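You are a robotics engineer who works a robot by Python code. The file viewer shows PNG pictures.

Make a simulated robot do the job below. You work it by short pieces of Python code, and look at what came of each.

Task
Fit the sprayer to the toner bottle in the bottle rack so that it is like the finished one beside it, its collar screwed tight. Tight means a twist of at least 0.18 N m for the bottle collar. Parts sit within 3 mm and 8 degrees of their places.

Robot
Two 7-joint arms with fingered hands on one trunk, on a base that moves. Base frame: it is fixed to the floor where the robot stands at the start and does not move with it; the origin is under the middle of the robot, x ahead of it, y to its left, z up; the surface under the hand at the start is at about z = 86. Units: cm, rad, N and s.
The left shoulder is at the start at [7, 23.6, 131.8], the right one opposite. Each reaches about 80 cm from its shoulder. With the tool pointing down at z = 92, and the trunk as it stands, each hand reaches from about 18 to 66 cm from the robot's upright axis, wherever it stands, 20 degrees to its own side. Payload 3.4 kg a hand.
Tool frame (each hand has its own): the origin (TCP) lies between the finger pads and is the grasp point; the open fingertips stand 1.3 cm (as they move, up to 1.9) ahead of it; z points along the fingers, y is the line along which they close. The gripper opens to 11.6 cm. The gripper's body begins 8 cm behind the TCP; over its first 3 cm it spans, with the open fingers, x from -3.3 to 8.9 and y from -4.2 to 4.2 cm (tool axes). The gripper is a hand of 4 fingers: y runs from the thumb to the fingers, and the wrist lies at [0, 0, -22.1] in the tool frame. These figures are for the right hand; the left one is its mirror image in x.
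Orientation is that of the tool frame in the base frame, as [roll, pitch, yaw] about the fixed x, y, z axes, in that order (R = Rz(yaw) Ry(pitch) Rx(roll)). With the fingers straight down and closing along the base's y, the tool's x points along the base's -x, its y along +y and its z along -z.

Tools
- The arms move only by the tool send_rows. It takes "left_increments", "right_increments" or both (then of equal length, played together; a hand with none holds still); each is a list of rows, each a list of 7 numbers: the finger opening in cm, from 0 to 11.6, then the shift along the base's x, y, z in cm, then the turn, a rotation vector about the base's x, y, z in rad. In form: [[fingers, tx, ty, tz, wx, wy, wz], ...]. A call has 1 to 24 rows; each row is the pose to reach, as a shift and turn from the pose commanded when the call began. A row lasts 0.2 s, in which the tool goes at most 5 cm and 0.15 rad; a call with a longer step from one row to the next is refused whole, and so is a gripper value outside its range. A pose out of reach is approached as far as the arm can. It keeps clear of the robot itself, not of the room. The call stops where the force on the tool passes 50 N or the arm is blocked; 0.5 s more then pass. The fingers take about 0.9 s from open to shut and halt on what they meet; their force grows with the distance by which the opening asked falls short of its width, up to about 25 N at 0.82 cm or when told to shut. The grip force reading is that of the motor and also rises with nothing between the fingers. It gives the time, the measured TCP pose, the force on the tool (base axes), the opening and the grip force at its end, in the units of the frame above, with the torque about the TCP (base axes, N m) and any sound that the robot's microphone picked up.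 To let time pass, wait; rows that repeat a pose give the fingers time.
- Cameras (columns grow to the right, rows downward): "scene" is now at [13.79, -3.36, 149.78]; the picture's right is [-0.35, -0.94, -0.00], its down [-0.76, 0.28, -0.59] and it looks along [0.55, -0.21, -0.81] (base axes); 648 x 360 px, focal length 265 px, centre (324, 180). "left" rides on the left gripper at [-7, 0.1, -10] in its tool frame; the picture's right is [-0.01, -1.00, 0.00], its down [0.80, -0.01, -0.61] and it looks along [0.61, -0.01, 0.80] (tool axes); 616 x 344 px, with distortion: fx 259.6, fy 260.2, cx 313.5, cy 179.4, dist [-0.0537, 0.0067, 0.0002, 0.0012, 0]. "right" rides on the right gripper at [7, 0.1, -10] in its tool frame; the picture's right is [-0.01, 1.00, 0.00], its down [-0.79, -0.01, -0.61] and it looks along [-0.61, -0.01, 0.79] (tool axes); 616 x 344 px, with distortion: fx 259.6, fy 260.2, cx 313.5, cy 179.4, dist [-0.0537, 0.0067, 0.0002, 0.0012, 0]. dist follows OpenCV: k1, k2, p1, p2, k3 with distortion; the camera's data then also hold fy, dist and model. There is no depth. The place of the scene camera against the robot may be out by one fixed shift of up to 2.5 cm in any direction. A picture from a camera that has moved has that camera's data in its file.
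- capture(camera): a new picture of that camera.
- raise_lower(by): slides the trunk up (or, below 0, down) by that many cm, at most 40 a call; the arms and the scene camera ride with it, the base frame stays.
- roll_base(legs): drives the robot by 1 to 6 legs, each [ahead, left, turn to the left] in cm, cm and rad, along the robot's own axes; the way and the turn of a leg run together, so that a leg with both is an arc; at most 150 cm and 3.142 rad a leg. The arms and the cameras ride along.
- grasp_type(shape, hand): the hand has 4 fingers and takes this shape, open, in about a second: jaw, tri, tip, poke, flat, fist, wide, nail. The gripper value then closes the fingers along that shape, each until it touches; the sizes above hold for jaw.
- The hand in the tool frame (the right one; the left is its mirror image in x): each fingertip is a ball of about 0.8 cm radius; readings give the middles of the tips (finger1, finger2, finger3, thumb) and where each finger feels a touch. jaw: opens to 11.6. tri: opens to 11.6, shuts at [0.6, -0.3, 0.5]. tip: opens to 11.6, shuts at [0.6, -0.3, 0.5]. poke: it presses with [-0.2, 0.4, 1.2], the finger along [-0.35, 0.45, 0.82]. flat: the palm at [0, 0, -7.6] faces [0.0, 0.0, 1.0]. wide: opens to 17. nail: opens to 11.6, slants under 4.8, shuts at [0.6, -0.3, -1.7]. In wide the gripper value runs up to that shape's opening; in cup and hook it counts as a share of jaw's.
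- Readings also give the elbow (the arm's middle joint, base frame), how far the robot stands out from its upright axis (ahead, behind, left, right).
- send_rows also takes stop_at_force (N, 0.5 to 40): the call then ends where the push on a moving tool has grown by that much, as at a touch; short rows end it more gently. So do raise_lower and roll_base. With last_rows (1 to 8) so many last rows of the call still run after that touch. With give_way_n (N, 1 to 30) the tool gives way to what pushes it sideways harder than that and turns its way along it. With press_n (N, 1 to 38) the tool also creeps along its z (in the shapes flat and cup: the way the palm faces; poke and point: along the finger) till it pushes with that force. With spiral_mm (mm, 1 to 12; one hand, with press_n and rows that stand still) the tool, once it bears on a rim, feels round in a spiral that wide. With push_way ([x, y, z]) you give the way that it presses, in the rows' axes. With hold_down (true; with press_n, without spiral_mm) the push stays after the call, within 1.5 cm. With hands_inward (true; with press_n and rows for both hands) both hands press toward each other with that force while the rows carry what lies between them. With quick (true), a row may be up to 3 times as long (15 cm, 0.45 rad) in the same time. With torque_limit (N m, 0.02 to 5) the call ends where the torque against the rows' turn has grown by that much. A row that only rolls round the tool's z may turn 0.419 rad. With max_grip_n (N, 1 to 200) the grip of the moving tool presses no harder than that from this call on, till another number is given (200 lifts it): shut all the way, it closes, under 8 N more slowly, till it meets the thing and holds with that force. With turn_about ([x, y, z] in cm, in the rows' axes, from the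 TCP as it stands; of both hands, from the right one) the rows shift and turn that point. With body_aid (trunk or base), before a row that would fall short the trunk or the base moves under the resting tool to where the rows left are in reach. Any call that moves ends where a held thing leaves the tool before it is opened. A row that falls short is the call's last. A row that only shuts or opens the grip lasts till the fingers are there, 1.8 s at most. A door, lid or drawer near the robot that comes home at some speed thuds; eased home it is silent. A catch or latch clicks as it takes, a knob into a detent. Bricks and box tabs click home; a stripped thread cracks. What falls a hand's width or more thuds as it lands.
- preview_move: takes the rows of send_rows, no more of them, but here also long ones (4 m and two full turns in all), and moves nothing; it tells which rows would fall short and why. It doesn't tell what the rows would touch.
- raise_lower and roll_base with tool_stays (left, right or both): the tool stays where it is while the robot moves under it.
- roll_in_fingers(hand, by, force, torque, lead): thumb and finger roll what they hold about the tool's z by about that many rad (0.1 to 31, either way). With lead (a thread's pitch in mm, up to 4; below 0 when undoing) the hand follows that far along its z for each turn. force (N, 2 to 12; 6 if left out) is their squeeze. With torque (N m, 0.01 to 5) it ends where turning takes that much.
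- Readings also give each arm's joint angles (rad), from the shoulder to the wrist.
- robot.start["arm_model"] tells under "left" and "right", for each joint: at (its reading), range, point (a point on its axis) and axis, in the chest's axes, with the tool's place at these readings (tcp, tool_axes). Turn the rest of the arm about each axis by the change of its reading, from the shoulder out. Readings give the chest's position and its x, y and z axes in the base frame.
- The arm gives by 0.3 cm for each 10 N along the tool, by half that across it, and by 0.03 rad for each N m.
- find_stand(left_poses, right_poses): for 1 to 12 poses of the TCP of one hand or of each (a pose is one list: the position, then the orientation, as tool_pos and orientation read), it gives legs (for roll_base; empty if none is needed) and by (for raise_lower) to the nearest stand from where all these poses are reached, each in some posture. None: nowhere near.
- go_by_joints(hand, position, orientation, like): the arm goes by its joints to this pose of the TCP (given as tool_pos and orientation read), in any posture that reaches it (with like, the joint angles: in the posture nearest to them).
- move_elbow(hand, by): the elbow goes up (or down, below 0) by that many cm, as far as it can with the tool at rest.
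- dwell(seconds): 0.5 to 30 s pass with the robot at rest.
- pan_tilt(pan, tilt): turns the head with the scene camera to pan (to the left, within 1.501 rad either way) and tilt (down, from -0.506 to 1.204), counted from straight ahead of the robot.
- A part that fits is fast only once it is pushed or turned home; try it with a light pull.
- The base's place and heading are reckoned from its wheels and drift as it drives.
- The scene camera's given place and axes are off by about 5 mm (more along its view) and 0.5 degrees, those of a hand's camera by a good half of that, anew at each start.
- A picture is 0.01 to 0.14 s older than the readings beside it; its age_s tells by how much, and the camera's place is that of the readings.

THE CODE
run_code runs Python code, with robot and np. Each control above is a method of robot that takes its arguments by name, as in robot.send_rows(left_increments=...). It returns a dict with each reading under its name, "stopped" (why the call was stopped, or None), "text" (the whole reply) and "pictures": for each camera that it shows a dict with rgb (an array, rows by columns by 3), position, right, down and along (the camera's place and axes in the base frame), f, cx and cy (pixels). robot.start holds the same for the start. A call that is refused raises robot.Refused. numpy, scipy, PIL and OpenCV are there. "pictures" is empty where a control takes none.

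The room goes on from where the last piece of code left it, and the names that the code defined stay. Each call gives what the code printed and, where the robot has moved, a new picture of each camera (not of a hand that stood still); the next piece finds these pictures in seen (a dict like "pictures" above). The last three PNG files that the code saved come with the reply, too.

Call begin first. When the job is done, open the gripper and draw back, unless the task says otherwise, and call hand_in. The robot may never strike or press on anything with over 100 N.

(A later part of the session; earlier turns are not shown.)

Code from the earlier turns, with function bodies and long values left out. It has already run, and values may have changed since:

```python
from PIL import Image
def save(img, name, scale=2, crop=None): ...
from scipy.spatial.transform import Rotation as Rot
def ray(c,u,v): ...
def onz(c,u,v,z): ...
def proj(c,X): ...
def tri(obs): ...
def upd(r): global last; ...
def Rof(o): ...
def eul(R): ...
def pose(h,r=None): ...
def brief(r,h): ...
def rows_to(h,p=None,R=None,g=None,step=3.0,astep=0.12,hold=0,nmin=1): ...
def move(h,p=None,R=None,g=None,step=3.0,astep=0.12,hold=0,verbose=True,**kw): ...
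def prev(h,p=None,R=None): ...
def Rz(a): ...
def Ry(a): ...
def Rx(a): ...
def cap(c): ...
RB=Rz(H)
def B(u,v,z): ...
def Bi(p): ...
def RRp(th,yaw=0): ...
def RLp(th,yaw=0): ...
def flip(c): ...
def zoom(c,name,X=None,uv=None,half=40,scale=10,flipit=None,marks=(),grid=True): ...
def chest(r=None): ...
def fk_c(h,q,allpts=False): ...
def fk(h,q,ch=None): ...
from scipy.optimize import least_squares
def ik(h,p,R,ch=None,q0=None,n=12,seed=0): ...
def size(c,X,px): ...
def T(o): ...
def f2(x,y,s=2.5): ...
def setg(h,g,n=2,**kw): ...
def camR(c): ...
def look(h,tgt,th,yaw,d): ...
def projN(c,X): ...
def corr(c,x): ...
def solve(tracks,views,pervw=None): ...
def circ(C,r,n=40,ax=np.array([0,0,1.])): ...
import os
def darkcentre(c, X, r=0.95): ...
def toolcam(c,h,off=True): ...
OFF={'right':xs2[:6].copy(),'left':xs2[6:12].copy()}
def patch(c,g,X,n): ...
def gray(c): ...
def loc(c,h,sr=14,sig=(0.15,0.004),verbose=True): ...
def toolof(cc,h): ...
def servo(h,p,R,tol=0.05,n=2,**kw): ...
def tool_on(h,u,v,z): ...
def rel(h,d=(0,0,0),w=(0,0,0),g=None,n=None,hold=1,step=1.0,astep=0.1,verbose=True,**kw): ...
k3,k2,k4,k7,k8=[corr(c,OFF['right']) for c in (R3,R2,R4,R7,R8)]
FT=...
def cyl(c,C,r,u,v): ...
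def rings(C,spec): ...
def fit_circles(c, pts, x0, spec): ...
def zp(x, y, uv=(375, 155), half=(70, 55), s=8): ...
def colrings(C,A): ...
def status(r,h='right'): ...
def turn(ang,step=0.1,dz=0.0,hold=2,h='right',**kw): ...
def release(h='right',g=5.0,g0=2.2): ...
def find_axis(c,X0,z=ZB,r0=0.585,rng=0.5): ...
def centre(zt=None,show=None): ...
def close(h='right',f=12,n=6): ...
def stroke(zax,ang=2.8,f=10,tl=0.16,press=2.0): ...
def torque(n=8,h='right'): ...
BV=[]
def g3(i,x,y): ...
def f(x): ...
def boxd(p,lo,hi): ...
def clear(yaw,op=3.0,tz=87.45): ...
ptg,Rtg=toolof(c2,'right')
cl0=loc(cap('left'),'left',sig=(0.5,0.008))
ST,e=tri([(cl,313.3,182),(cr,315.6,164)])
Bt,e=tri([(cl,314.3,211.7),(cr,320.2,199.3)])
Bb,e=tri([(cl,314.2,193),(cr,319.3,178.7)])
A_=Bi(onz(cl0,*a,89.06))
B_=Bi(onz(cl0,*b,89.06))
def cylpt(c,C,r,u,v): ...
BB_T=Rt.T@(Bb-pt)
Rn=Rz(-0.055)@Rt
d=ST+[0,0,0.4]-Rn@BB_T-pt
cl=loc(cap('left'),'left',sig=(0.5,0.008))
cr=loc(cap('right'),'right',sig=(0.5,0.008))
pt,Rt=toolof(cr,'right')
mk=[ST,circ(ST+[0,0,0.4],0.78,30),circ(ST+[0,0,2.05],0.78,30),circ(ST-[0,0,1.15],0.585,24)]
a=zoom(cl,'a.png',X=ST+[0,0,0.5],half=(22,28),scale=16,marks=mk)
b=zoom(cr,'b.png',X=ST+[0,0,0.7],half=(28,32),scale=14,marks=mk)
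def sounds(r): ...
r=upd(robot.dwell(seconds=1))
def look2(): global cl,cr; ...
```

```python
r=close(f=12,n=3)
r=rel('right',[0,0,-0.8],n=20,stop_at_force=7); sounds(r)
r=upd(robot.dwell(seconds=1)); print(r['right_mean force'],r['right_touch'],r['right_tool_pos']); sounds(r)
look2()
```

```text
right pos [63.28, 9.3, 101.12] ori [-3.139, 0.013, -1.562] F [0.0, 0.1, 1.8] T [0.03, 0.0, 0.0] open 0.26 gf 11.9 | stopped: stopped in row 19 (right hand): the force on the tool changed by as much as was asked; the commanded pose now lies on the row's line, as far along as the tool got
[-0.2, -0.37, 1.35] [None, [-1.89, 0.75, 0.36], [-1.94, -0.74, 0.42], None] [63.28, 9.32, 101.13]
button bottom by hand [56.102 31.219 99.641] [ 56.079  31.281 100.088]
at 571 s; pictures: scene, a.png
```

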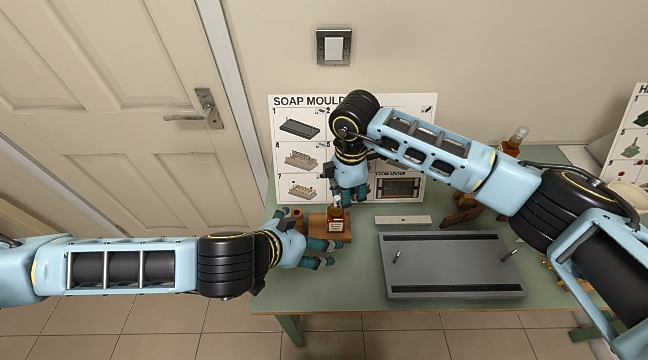

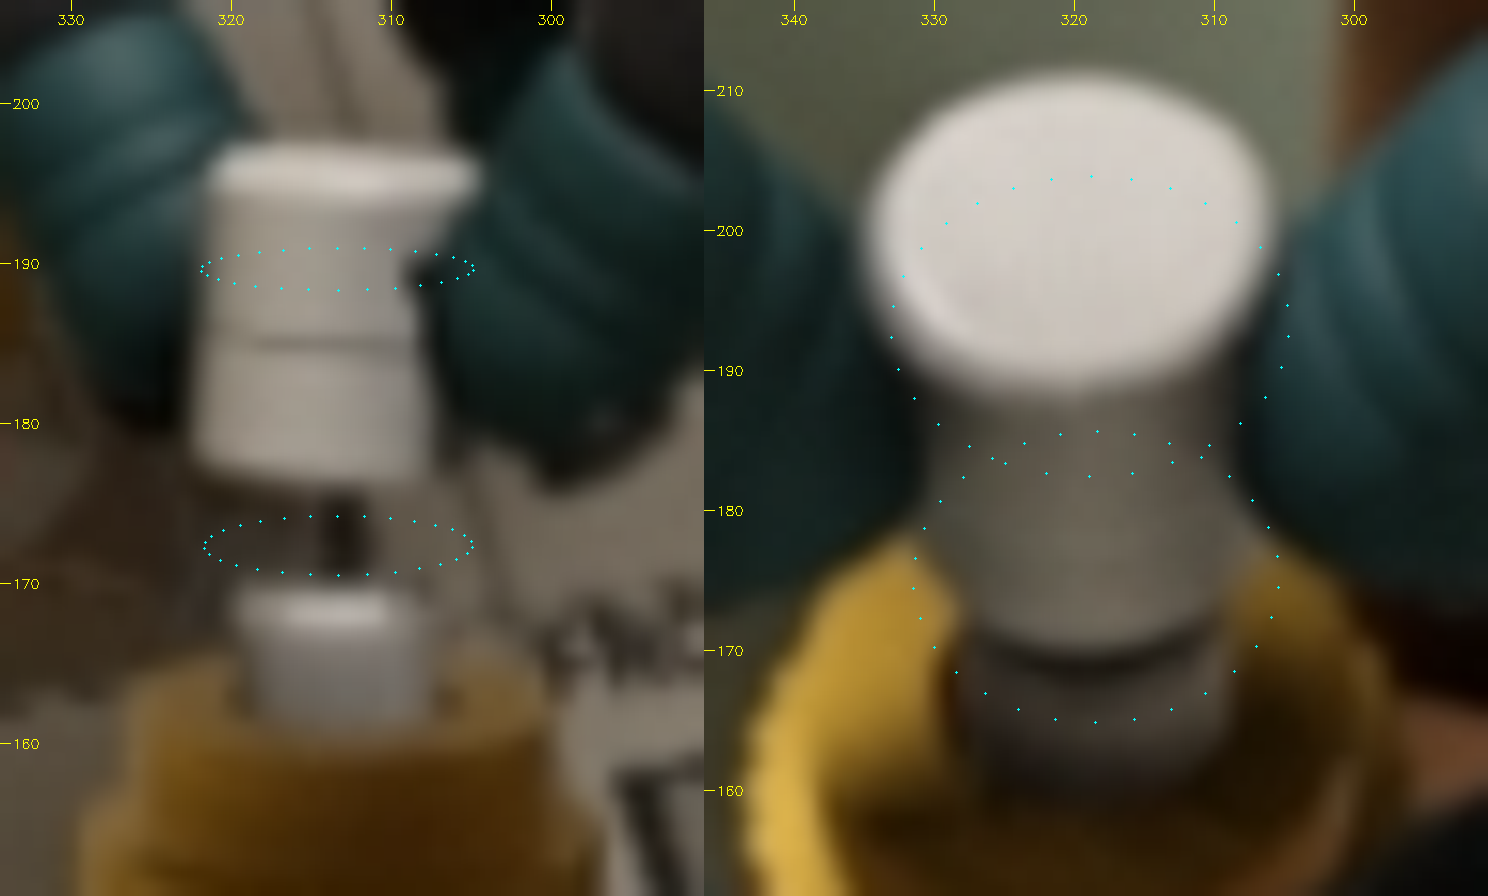

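```python
r=rel('right',0.07*np.array(cl['right'])*[1,1,0],n=2,hold=2)
r=close(f=15,n=3)
r=upd(robot.send_rows(right_increments=[[0,0,0,0,0,0,0]]*10,press_n=10)); brief(r,'right'); sounds(r); print(r.get('right_mean force'),r['right_touch'])
print(r['text'].split('head pan')[1])
look2()
```

```text
right pos [63.29, 9.33, 101.12] ori [-3.139, 0.011, -1.562] F [-1.4, 0.2, 1.4] T [0.03, 0.03, 0.03] open 0.26 gf 12.6 | stopped: None
right pos [63.36, 9.29, 100.92] ori [3.14, 0.008, -1.56] F [-0.7, -2.4, 9.7] T [0.2, 0.01, 0.02] open 0.22 gf 14.9 | stopped: None
[-0.51, -1.21, 7.95] [None, [-1.83, 0.81, 0.36], [-1.92, -0.8, 0.49], None]
, tilt: [0.0, 0.901]
button bottom by hand [56.133 31.252 99.491] [ 56.079  31.281 100.088]
at 575 s; pictures: scene, a.png
```

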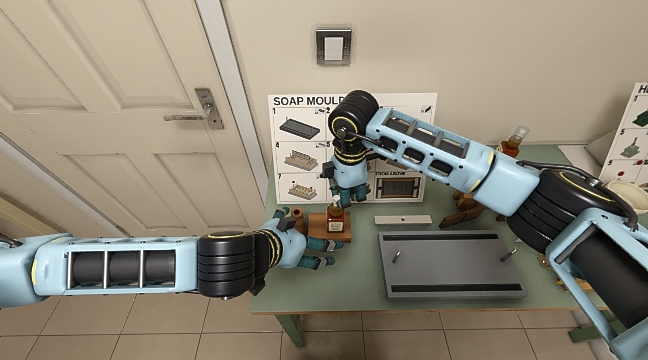

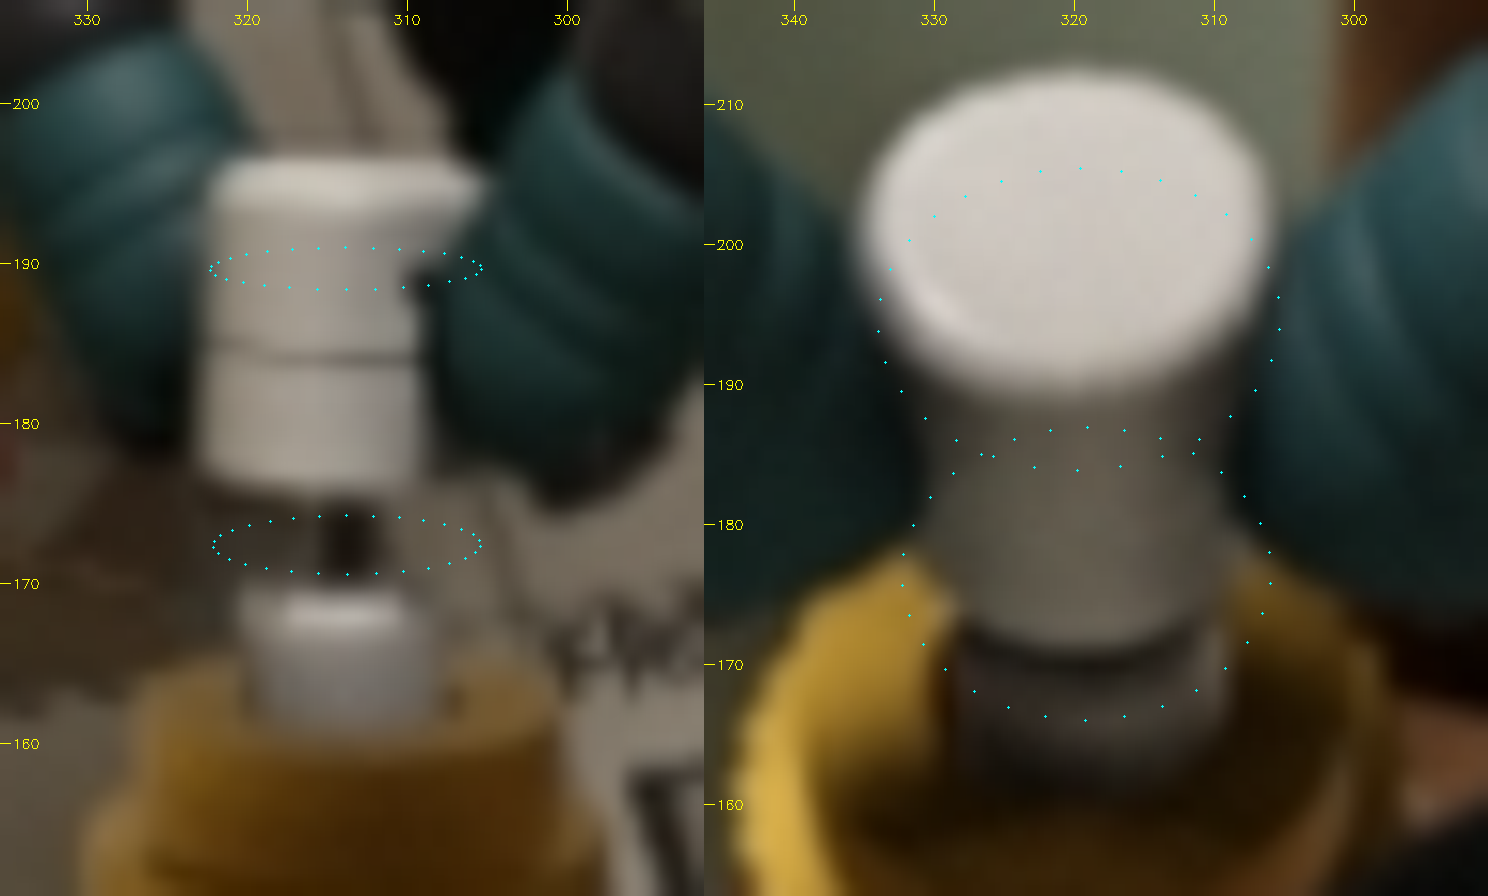

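```python
r=close(f=22,n=3)
r=upd(robot.send_rows(right_increments=[[0,0,0,0,0,0,0]]*12,press_n=16)); brief(r,'right'); sounds(r); print(r.get('right_mean force'),r['right_touch'])
print(r['text'].split('head pan')[1])
look2()
```

```text
right pos [63.36, 9.26, 100.4] ori [-3.138, 0.011, -1.56] F [-0.9, -1.6, 15.6] T [0.34, 0.02, 0.03] open 0.25 gf 22.1 | stopped: None
   >> heard: snap
[-0.5, -1.75, 12.61] [None, [-1.86, 0.79, 0.3], [-1.97, -0.68, 0.28], None]
, tilt: [0.0, 0.901]
heard: snap
button bottom by hand [56.152 31.277 99.026] [ 56.079  31.281 100.088]
at 578 s; pictures: scene, right, a.png
```

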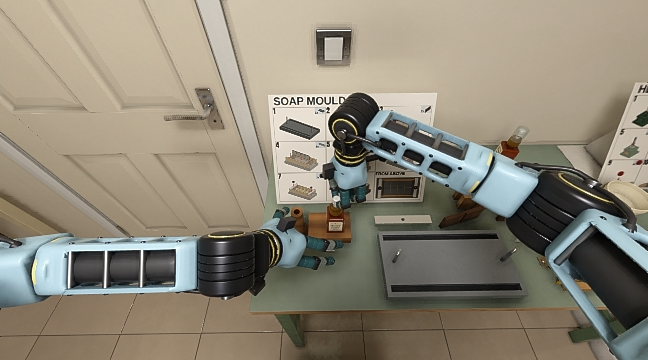

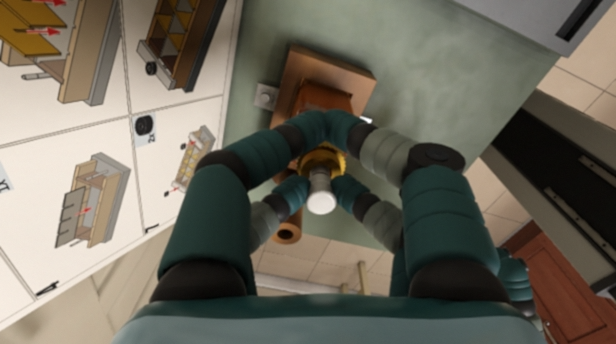

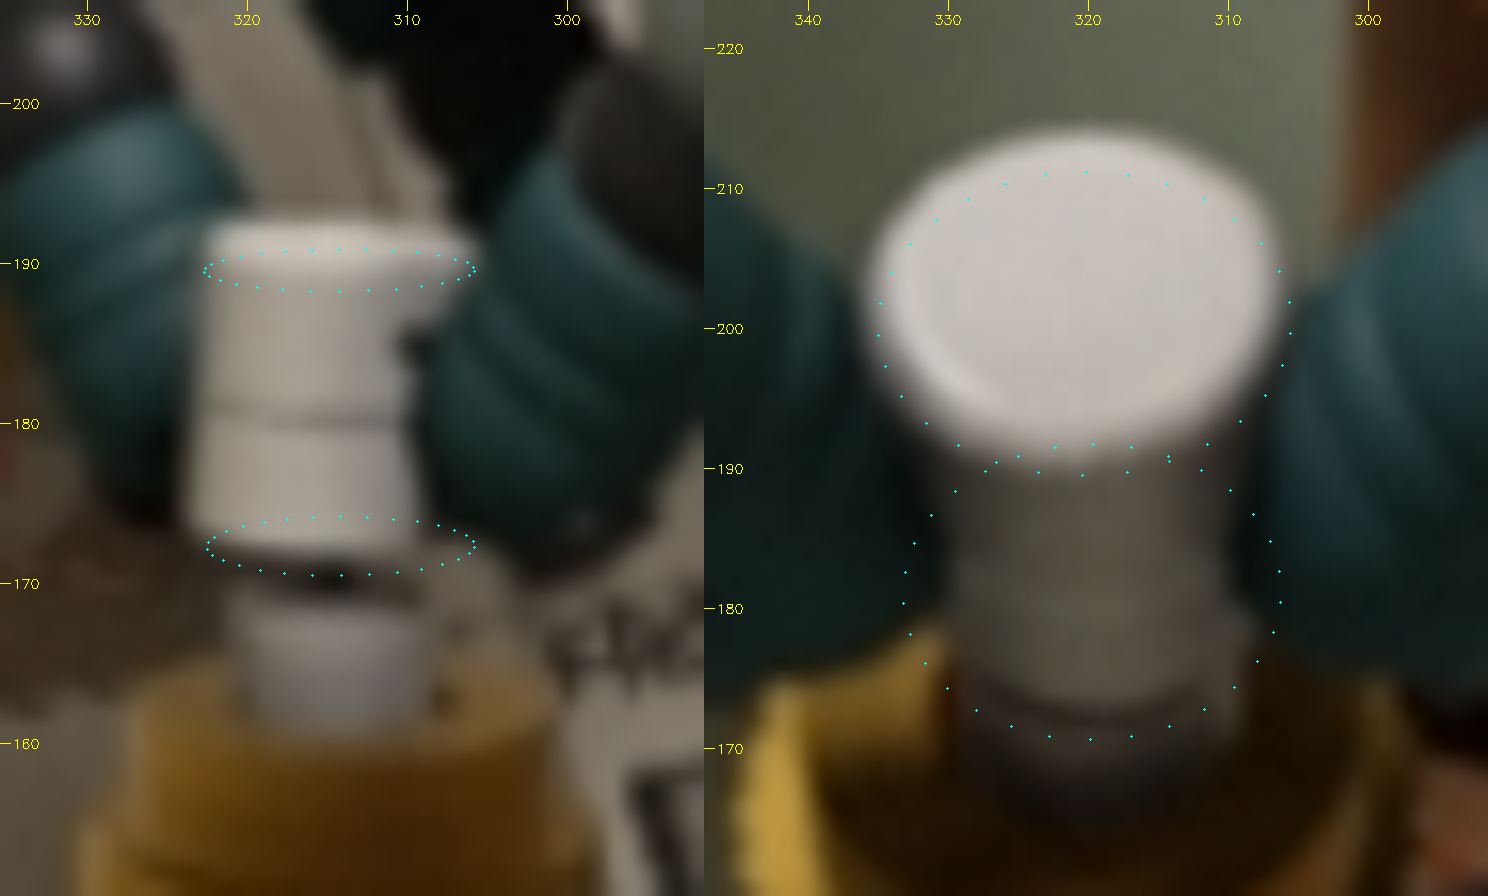

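```python
r=upd(robot.dwell(seconds=0.5)); print(r['right_mean force'])
fz=r['right_mean force'][2]
if fz>3: r=rel('right',[0,0,min(0.5,0.03*fz)],n=3)
r=upd(robot.send_rows(right_increments=[[0,0,0,0,0,0,0]]*3,max_grip_n=7)); print(r['right_mean force'])
r=release(g=3.6,g0=0.8); brief(r,'right'); sounds(r)
r=rel('right',[0,0,6],step=1.0)
cl=loc(cap('left'),'left',sig=(0.5,0.008),verbose=False)
mk=[circ(ST*[1,1,0]+[0,0,99.28],0.78,30),circ(ST*[1,1,0]+[0,0,100.88],0.78,30),circ(ST*[1,1,0]+[0,0,98.3],1.23,30)]
a=zoom(cl,'a.png',X=ST+[0,0,-1.5],half=(25,35),scale=13,marks=mk)
r=move('right',B(50,14,110),RRp(0,1.2),g=5.2,verbose=False)
r=move('left',B(49,32.3,103),RLp(0.45,-0.22),step=1.5,hold=2); print(r['left_joint angles'])
cf=loc(cap('left'),'left',sig=(0.5,0.008))
b=zoom(cf,'a.png',X=ST+[0,0,-1.5],half=(35,45),scale=10,marks=mk)
Image.fromarray(np.hstack([a[:900],b])).save('a.png')
```

```text
[-0.58, -2.2, 15.37]
right pos [63.27, 9.29, 100.52] ori [-3.141, 0.008, -1.562] F [0.0, -1.5, 7.1] T [0.15, -0.03, -0.01] open 0.24 gf 22.1 | stopped: None
[0.6, -1.25, 7.44]
right pos [63.39, 9.28, 100.67] ori [-3.141, 0.006, -1.562] F [0.3, 0.1, 0.3] T [0.02, -0.02, 0.0] open 3.5 gf 0.0 | stopped: None
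right pos [63.45, 9.23, 106.29] ori [-3.141, 0.006, -1.562] F [-0.4, -0.8, 0.5] T [0.01, 0.03, -0.02] open 3.53 gf 0.1 | stopped: None
left pos [56.73, 15.13, 103.12] ori [-3.14, -0.449, -0.541] F [-0.1, 0.2, 0.2] T [-0.02, 0.01, -0.01] open 11.59 gf 0.0 | stopped: None
[1.004, 0.349, -1.41, 2.049, -2.517, 1.67, 2.902]
loc left 84 shift(bench) [-0.18   0.177  0.055] rot [0.    0.003 0.   ] med px 0.04661263459101406
at 591 s; pictures: scene, right, left, a.png
```

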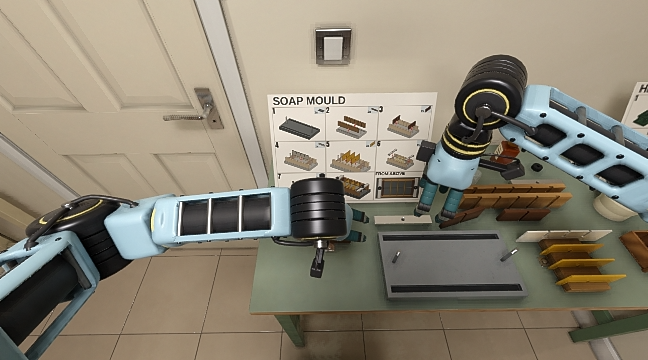

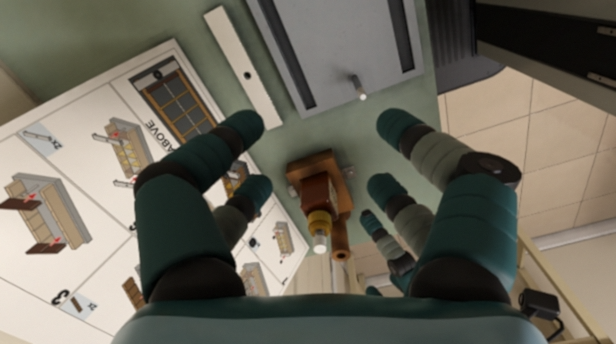

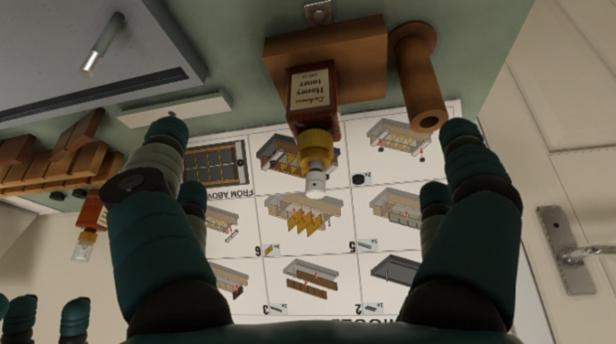

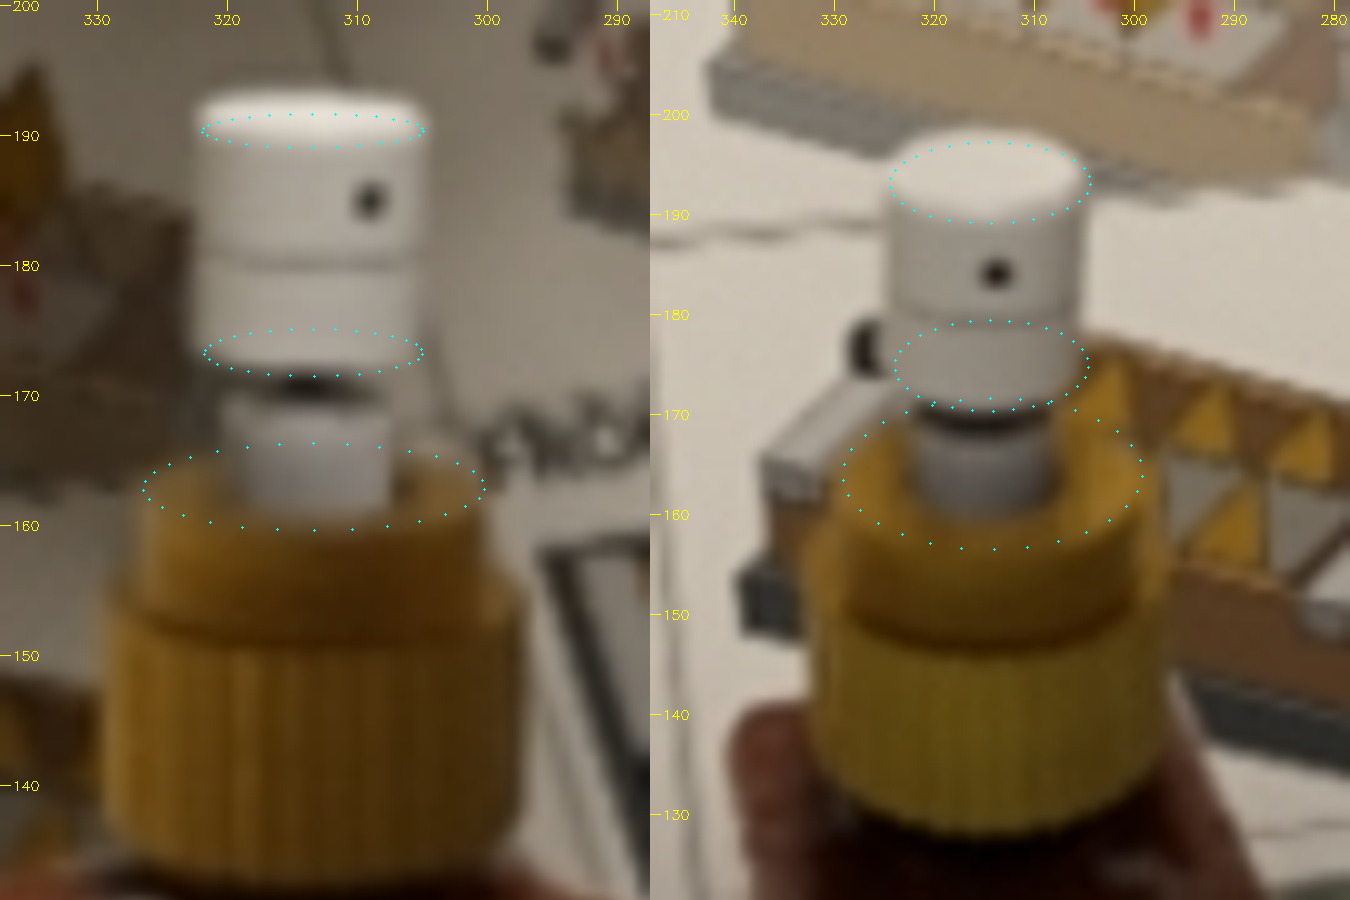

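```python
Bt,e=tri([(cl,313.7,191.3),(cf,314.6,193.7)]); print('btn top',Bi(Bt),e)
for c,uv,C in ((cl,(309.0,184.9),(313.7,191.3)),(cf,(313.8,184.0),(314.7,193.7))):
    Cc=onz(c,*C,100.95); X=Bi(cylpt(c,Cc,0.79,*uv)-Cc); print('nozzle',np.arctan2(-X[1],-X[0]),X)
zoom(cf,'a.png',X=B(54,31.3,92.5),half=(40,40),scale=10)
r=move('left',B(44,48,113),RLp(0,-0.6),verbose=False)
r=move('right',B(44,6,112),RRp(0,0.8),verbose=False)
r=upd(robot.roll_base(legs=[[0,-30,0],[12,0,0]]))
print(r['robot x, y, heading'],Bi([*r['robot x, y, heading'][:2],0]),r['stopped'])
print(Bi(pose('left')[0]),Bi(pose('right')[0]))
print('cap',T([(k2,*f2(555,690)),(k3,*f2(425,793)),(k8,384,76)]))
```

```text
btn top [ 56.067  31.309 100.945] [0.02, 0.02]
nozzle -0.048272243045280896 [-0.789  0.038 -0.481]
nozzle -0.11960624699981315 [-0.784  0.094 -0.452]
[20.34, -1.53, -0.327] [19.764  5.045  0.   ] None
[ 55.657  18.405 113.01 ] [ 55.729 -23.369 111.93 ]
cap (array([ 72.496, -10.965,  89.887]), [0.2, 0.03, 0.19])
at 599 s; pictures: scene, right, left, a.png
```

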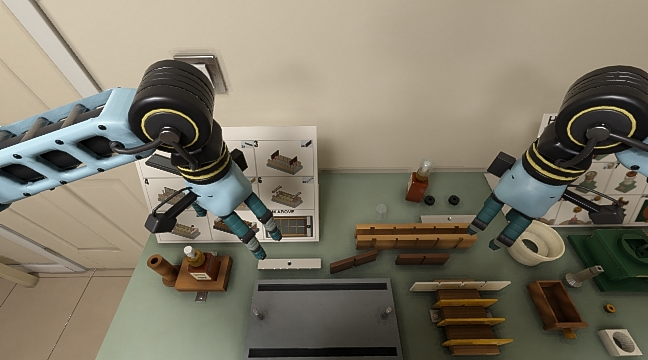

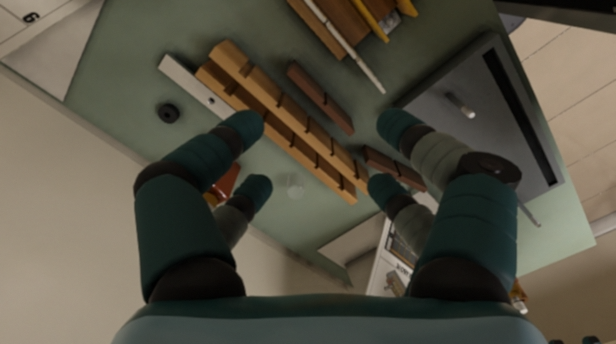

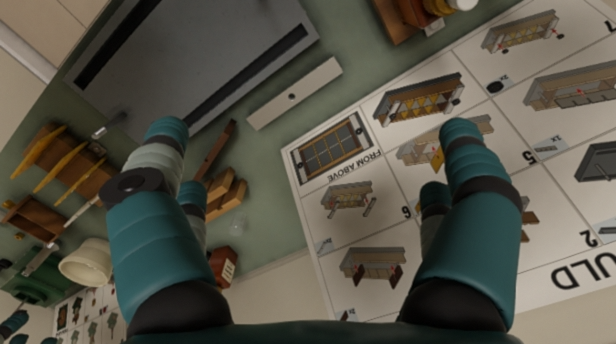

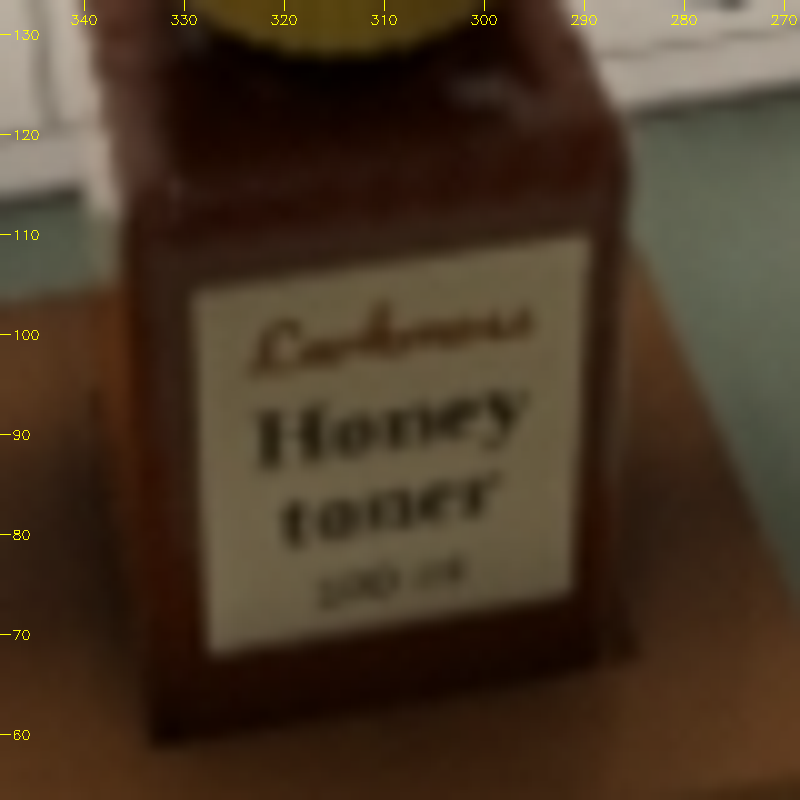

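```python
for a,b in (((329.3,104.4),(289.5,110)),((327.5,67.5),(291.2,74.3))):
    A_=Bi(onz(cf,*a,94.27));B_=Bi(onz(cf,*b,94.27)); print('label edge turn',np.arctan2(-(A_-B_)[0],(A_-B_)[1]))
r=move('left',B(62,2,114),RLp(0.2,-0.9),verbose=False)
prev('left',B(72.5,-11,104.5),RLp(0.4,-1.05))
r=move('left',B(72.5,-11,104.5),RLp(0.4,-1.05),step=2,hold=2); print(r['left_joint angles'])
cg=corr(cap('left'),OFF['left'])
zoom(cg,'a.png',X=FT-[0,0,5.5],half=(45,65),scale=8,marks=[FT])
r=move('left',B(62,4,114),RLp(0.2,-0.9),verbose=False)
r=move('left',B(54,22,114),RLp(0,-0.6),verbose=False)
save(flip(cg),'b.png',2)
```

```text
label edge turn -0.013380901982324655
label edge turn 0.0141443236126921
every row is in reach
left fingertips at the last pose, as now bent (base frame): [[58.4, -33.3, 103.3], [59.0, -36.7, 104.8], [72.0, -34.1, 104.9], [71.3, -30.8, 103.4]]
left pos [65.05, -33.47, 104.54] ori [-3.14, -0.404, -1.376] F [-0.2, 0.4, 0.0] T [0.04, -0.01, -0.02] open 11.59 gf 0.0 | stopped: None
[1.265, -0.089, -1.396, 1.087, -1.981, 1.199, 1.679]
at 607 s; pictures: scene, left, a.png, b.png
```

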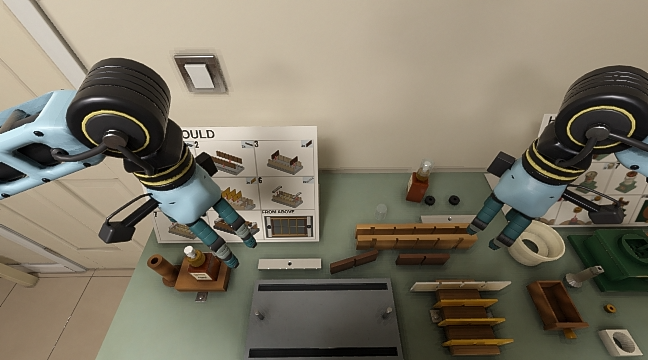

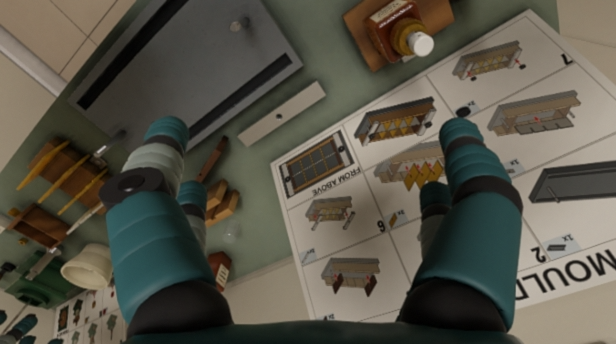

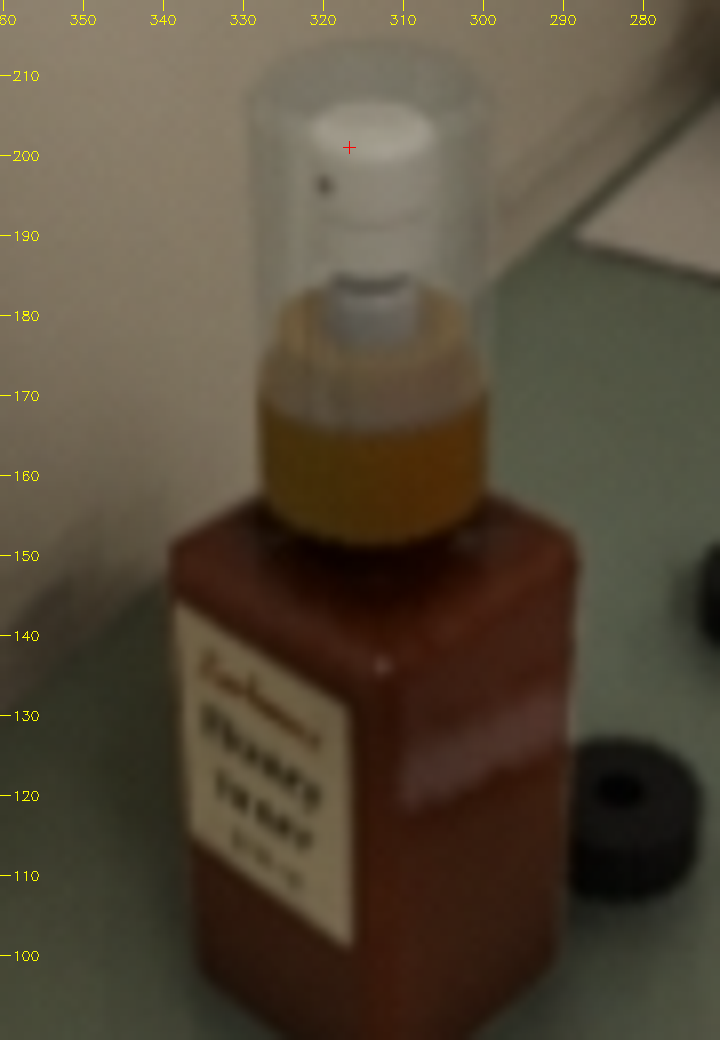

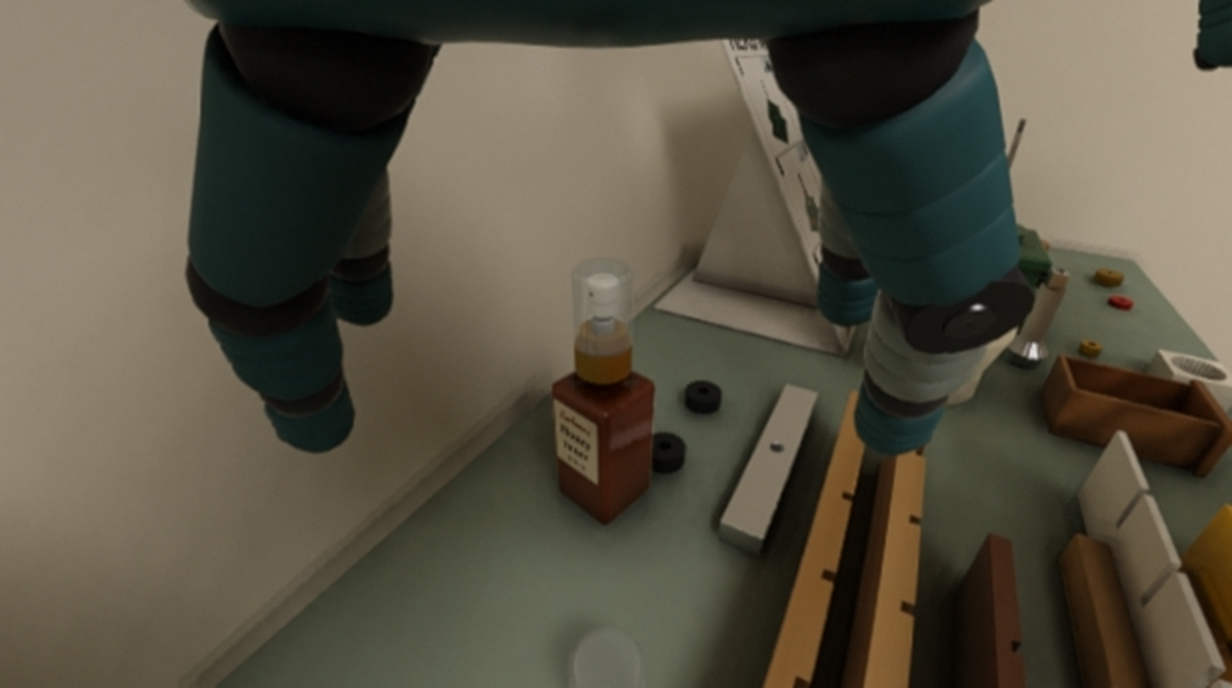

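```python
Cc=onz(cg,314.0,203.2,100.45); X=Bi(cylpt(cg,Cc,0.79,319.7,196.3)-Cc); print('finished nozzle',np.arctan2(X[1],X[0]),X)
for a,b in (((338.3,144.3),(316.8,130.7)),((336.8,115.7),(316.5,100.7))):
    A_=Bi(onz(cg,*a,93.9));B_=Bi(onz(cg,*b,93.9)); print('finished label normal',np.arctan2((A_-B_)[0],-(A_-B_)[1]))
def dot(c,u,v):
    g=gray(c); u0,v0=int(round(u)),int(round(v)); p=g[v0-3:v0+4,u0-3:u0+4]; w=np.maximum(0,np.percentile(p,45)-p)
    yy,xx=np.mgrid[-3:4,-3:4]; return u0+(w*xx).sum()/w.sum(),v0+(w*yy).sum()/w.sum()
def edges(c,u,v,hw):
    g=gray(c)[int(round(v))-1:int(round(v))+2].mean(0); d=np.abs(np.gradient(g)); out=[]
    for s in (-1,1):
        i=int(round(u+s*hw)); j=i-2+np.argmax(d[i-2:i+3]); out.append(j+0.5*(d[j-1]-d[j+1])/(d[j-1]-2*d[j]+d[j+1]))
    return out
for c,uv,uc,hw,vv in ((cl,(309.0,184.9),313.7,8.8,186),(cf,(313.8,184.0),314.7,10,186)):
    du=dot(c,*uv); e=edges(c,uc,vv,hw); um=np.mean(e)
    Cc=onz(c,um,proj(c,Bt)[1],Bt[2]); X=Bi(cylpt(c,Cc,0.79,*du)-Cc); print(du,e,'nozzle',np.arctan2(-X[1],-X[0]))
```

```text
finished nozzle 1.3058444423643818 [ 0.207  0.762 -0.494]
finished label normal 1.3391217313265649
finished label normal 1.3310726351156128
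(np.float64(308.653496383891), np.float64(184.956933993426)) [np.float64(305.0529413074255), np.float64(322.13636389374733)] nozzle -0.018041913066018486
(np.float64(313.7261345852895), np.float64(184.05790297339593)) [np.float64(304.94131454080343), np.float64(325.08593764156103)] nozzle -0.08144986643344357
at 607 s; pictures: none, as the robot has not moved
```

```python
CP=B(72.5,-11,89.9); RC=RRp(0,0.15); PINR=np.array([1.9,0.12,0.45])
r=move('right',B(66,-12,103),RRp(0.15,0.3),g=5.2,step=2.5,hold=2)
ca=corr(cap('right'),OFF['right'])
r=move('right',CP*[1,1,0]+[0,0,101]-RC@PINR,RC,step=2,verbose=False)
r=move('right',CP*[1,1,0]+[0,0,94.5]-RC@PINR,RC,step=1.5,hold=2); print(r['right_joint angles'])
cb=corr(cap('right'),OFF['right'])
def enh(a):
    a=a.astype(float); lo,hi=np.percentile(a,1),np.percentile(a,99.5); return np.clip((a-lo)/(hi-lo)*255,0,255).astype(np.uint8)
def zoome(c,X,half,scale,marks=(),uv=None):
    d=dict(c); uv=proj(c,X) if uv is None else uv; hw,hh=half; im=np.asarray(c['rgb']).astype(float)
    roi=im[max(0,int(uv[1]-hh)):int(uv[1]+hh),max(0,int(uv[0]-hw)):int(uv[0]+hw)]; lo,hi=np.percentile(roi,2),np.percentile(roi,99)
    d['rgb']=np.clip((im-lo)/(hi-lo)*255,0,255).astype(np.uint8)
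    return zoom(d,'a.png',uv=uv,half=half,scale=scale,marks=marks)
mk=[circ(CP,1.52,36),circ(CP-[0,0,3.9],1.52,36)]
Image.fromarray(np.hstack([zoome(c,CP-[0,0,1.8],(40,45),10,mk) for c in (ca,cb)])).save('a.png')
```

```text
right pos [58.56, -32.55, 103.21] ori [-3.138, 0.148, 3.116] F [-1.3, -0.3, -0.2] T [-0.01, 0.01, -0.03] open 5.16 gf 0.1 | stopped: None
right pos [67.23, -34.06, 95.0] ori [-3.142, 0.004, 2.966] F [0.6, 0.8, 0.6] T [0.01, 0.03, -0.01] open 5.16 gf 0.1 | stopped: None
[1.011, 0.447, -1.166, 1.23, -2.089, 1.52, 2.108]
at 613 s; pictures: scene, right, a.png
```

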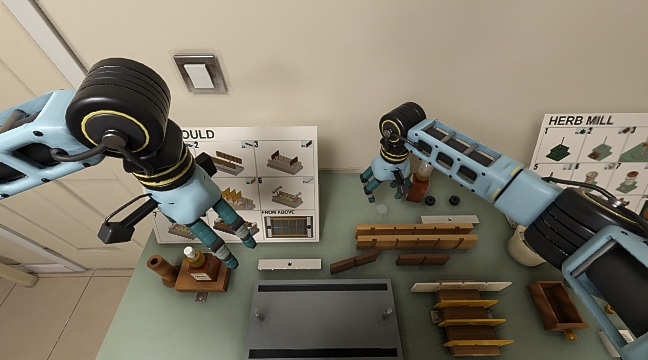

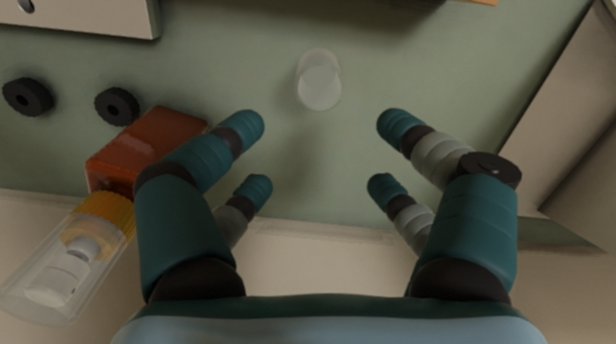

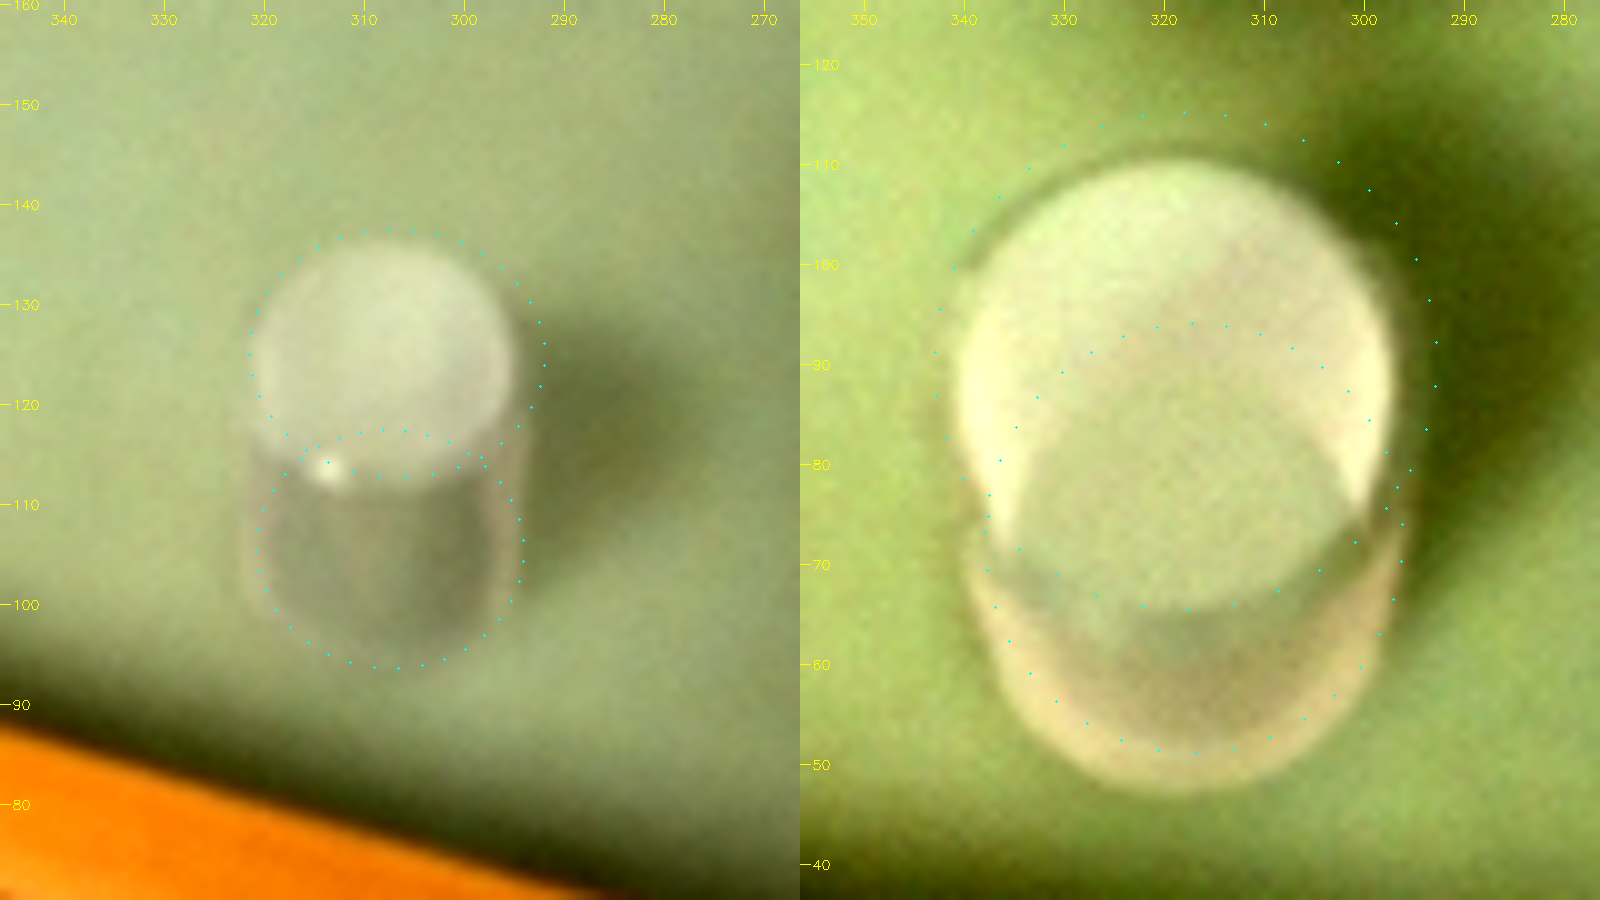

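```python
CP,e=tri([(ca,308.0,124.0),(cb,318.8,87.8)]); print('cap top',Bi(CP),e)
pts={'bot':[(318,47.3),(338.5,62),(340.3,71),(296,70),(298.5,59),(307,49.7),(330,50.5)]}
def f(x): return [np.sqrt(((projN(cb,circ([x[0],x[1],86.0],x[2],720))[0]-q)**2).sum(1).min()+.01) for q in np.array(pts['bot'])]
rr=least_squares(f,[CP[0],CP[1],1.55]); print('bottom',Bi([rr.x[0],rr.x[1],86]),rr.x[2],rr.fun)
CB=np.array([rr.x[0],rr.x[1],86.0]); CC=0.5*(CB+CP)
pt,Rt=toolof(cb,'right')
print('wall top back edge',Bi(onz(cb,470,3,92)),T([(k2,*f2(345,783)),(k3,*f2(0,0))]) if 0 else '', Bi(onz(k2,*f2(345,783),92)),Bi(onz(k2,*f2(680,780),92)))
d=CC*[1,1,0]+[0,0,88.0]-RC@PINR-pt; print(Bi(d))
wfix=Rot.from_matrix(RC@Rt.T).as_rotvec()
rel('right',d*[1,1,0],w=wfix,verbose=False)
r=rel('right',d*[0,0,1],step=0.4,stop_at_force=2.5); print(r.get('right_touch'))
cd=corr(cap('right'),OFF['right']); pt,Rt=toolof(cd,'right'); print(Bi(pt))
tc=toolcam(cd,'right')
Image.fromarray(zoome(tc,PINR,(65,55),9,[circ([1.9,0.12,pt[2]-86],1.55,40),circ([1.9,0.12,pt[2]-89.8],1.35,40)])).save('a.png')
```

```text
cap top [ 72.221 -10.964  90.   ] [0.02, 0.02]
bottom [ 72.311 -10.965  86.   ] 1.6022000406590222 [0.295 0.293 0.289 0.258 0.123 0.392 0.13 ]
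wall top back edge [66.814 -5.065 92.   ]  [66.445 -3.855 92.   ] [ 66.698 -18.135  92.   ]
[-0.227 -0.04  -6.489]
right pos [66.91, -33.98, 88.46] ori [-3.142, 0.004, 2.966] F [0.4, -0.1, -0.6] T [0.01, -0.03, -0.01] open 5.16 gf 0.1 | stopped: None
None
[ 74.257 -10.879  88.461]
at 617 s; pictures: scene, right, a.png
```

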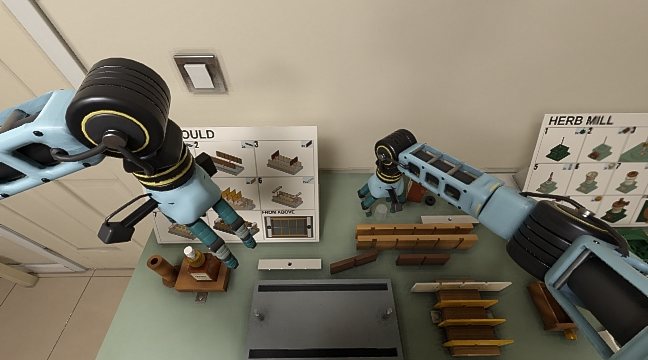

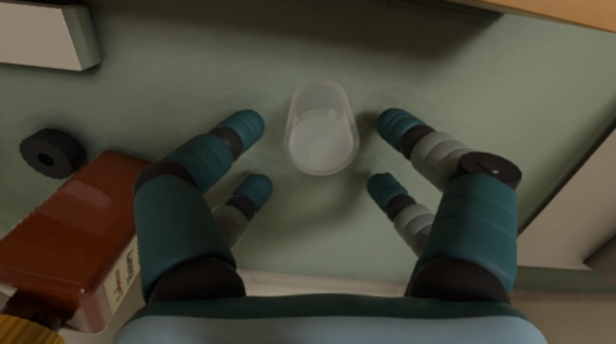

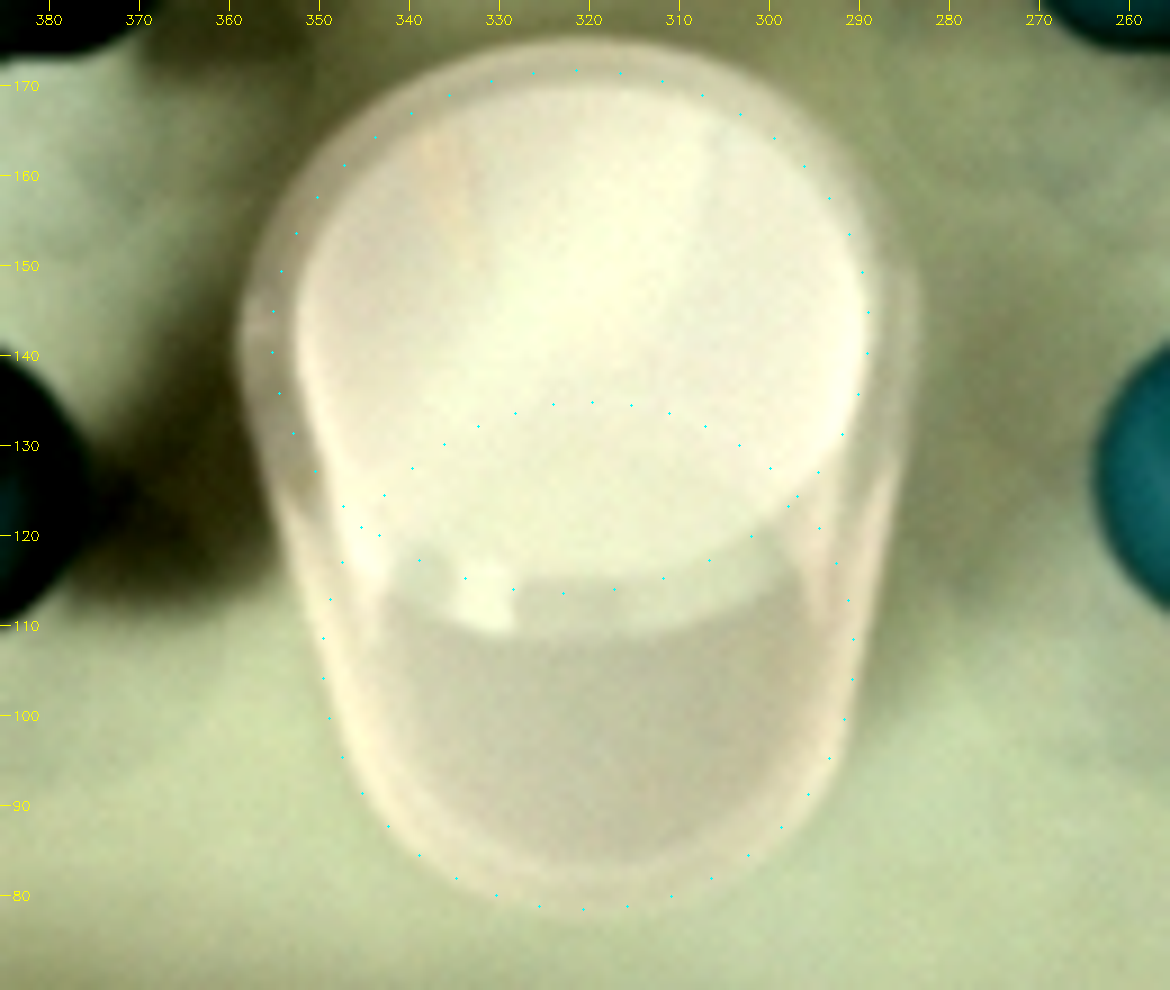

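```python
rel('right',Rt@np.array([0.03,-0.03,0]),n=1,verbose=False)
r=setg('right',4.0,2)
r=close(f=6,n=10); brief(r,'right'); print(r['right_fingertips'],r.get('right_touch'),r['right_mean force'])
r=close(f=8,n=3); print(r.get('right_touch'))
c1=toolcam(cap('right'),'right')
assert r.get('right_touch') and r['right_touch'][0] and r['right_touch'][3]
r=rel('right',[0,0,2],step=0.4,stop_at_force=3); print(r.get('right_touch'))
r=upd(robot.dwell(seconds=4)); print(r.get('right_touch'))
c2=toolcam(cap('right'),'right')
mk=[circ([1.9,0.12,2.46],1.55,40),circ([1.9,0.12,-1.45],1.53,40)]
Image.fromarray(np.hstack([zoome(c,PINR,(50,55),8,mk) for c in (c1,c2)])).save('a.png')
```

```text
right pos [66.89, -34.05, 88.48] ori [-3.142, 0.004, 2.968] F [-0.1, -0.3, -1.1] T [0.01, 0.02, -0.01] open 1.65 gf 6.0 | stopped: None
[[1.9, 2.16, 0.58], [-1.88, 0.42, 0.48], [-1.93, -0.66, 0.4], [1.8, -2.12, 0.53]] [[1.83, 1.46, 0.53], None, None, [1.93, -1.47, 0.5]] [0.06, 0.12, 0.25]
[[1.72, 1.56, 0.46], None, None, [1.89, -1.46, 0.37]]
right pos [66.94, -33.99, 90.42] ori [-3.142, 0.004, 2.966] F [1.1, 0.1, -0.2] T [-0.01, 0.01, 0.0] open 1.71 gf 7.9 | stopped: None
[[1.82, 1.48, 0.43], None, None, [1.92, -1.54, 0.42]]
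[[1.89, 1.53, 0.45], None, None, [1.82, -1.48, 0.37]]
at 628 s; pictures: scene, right, a.png
```

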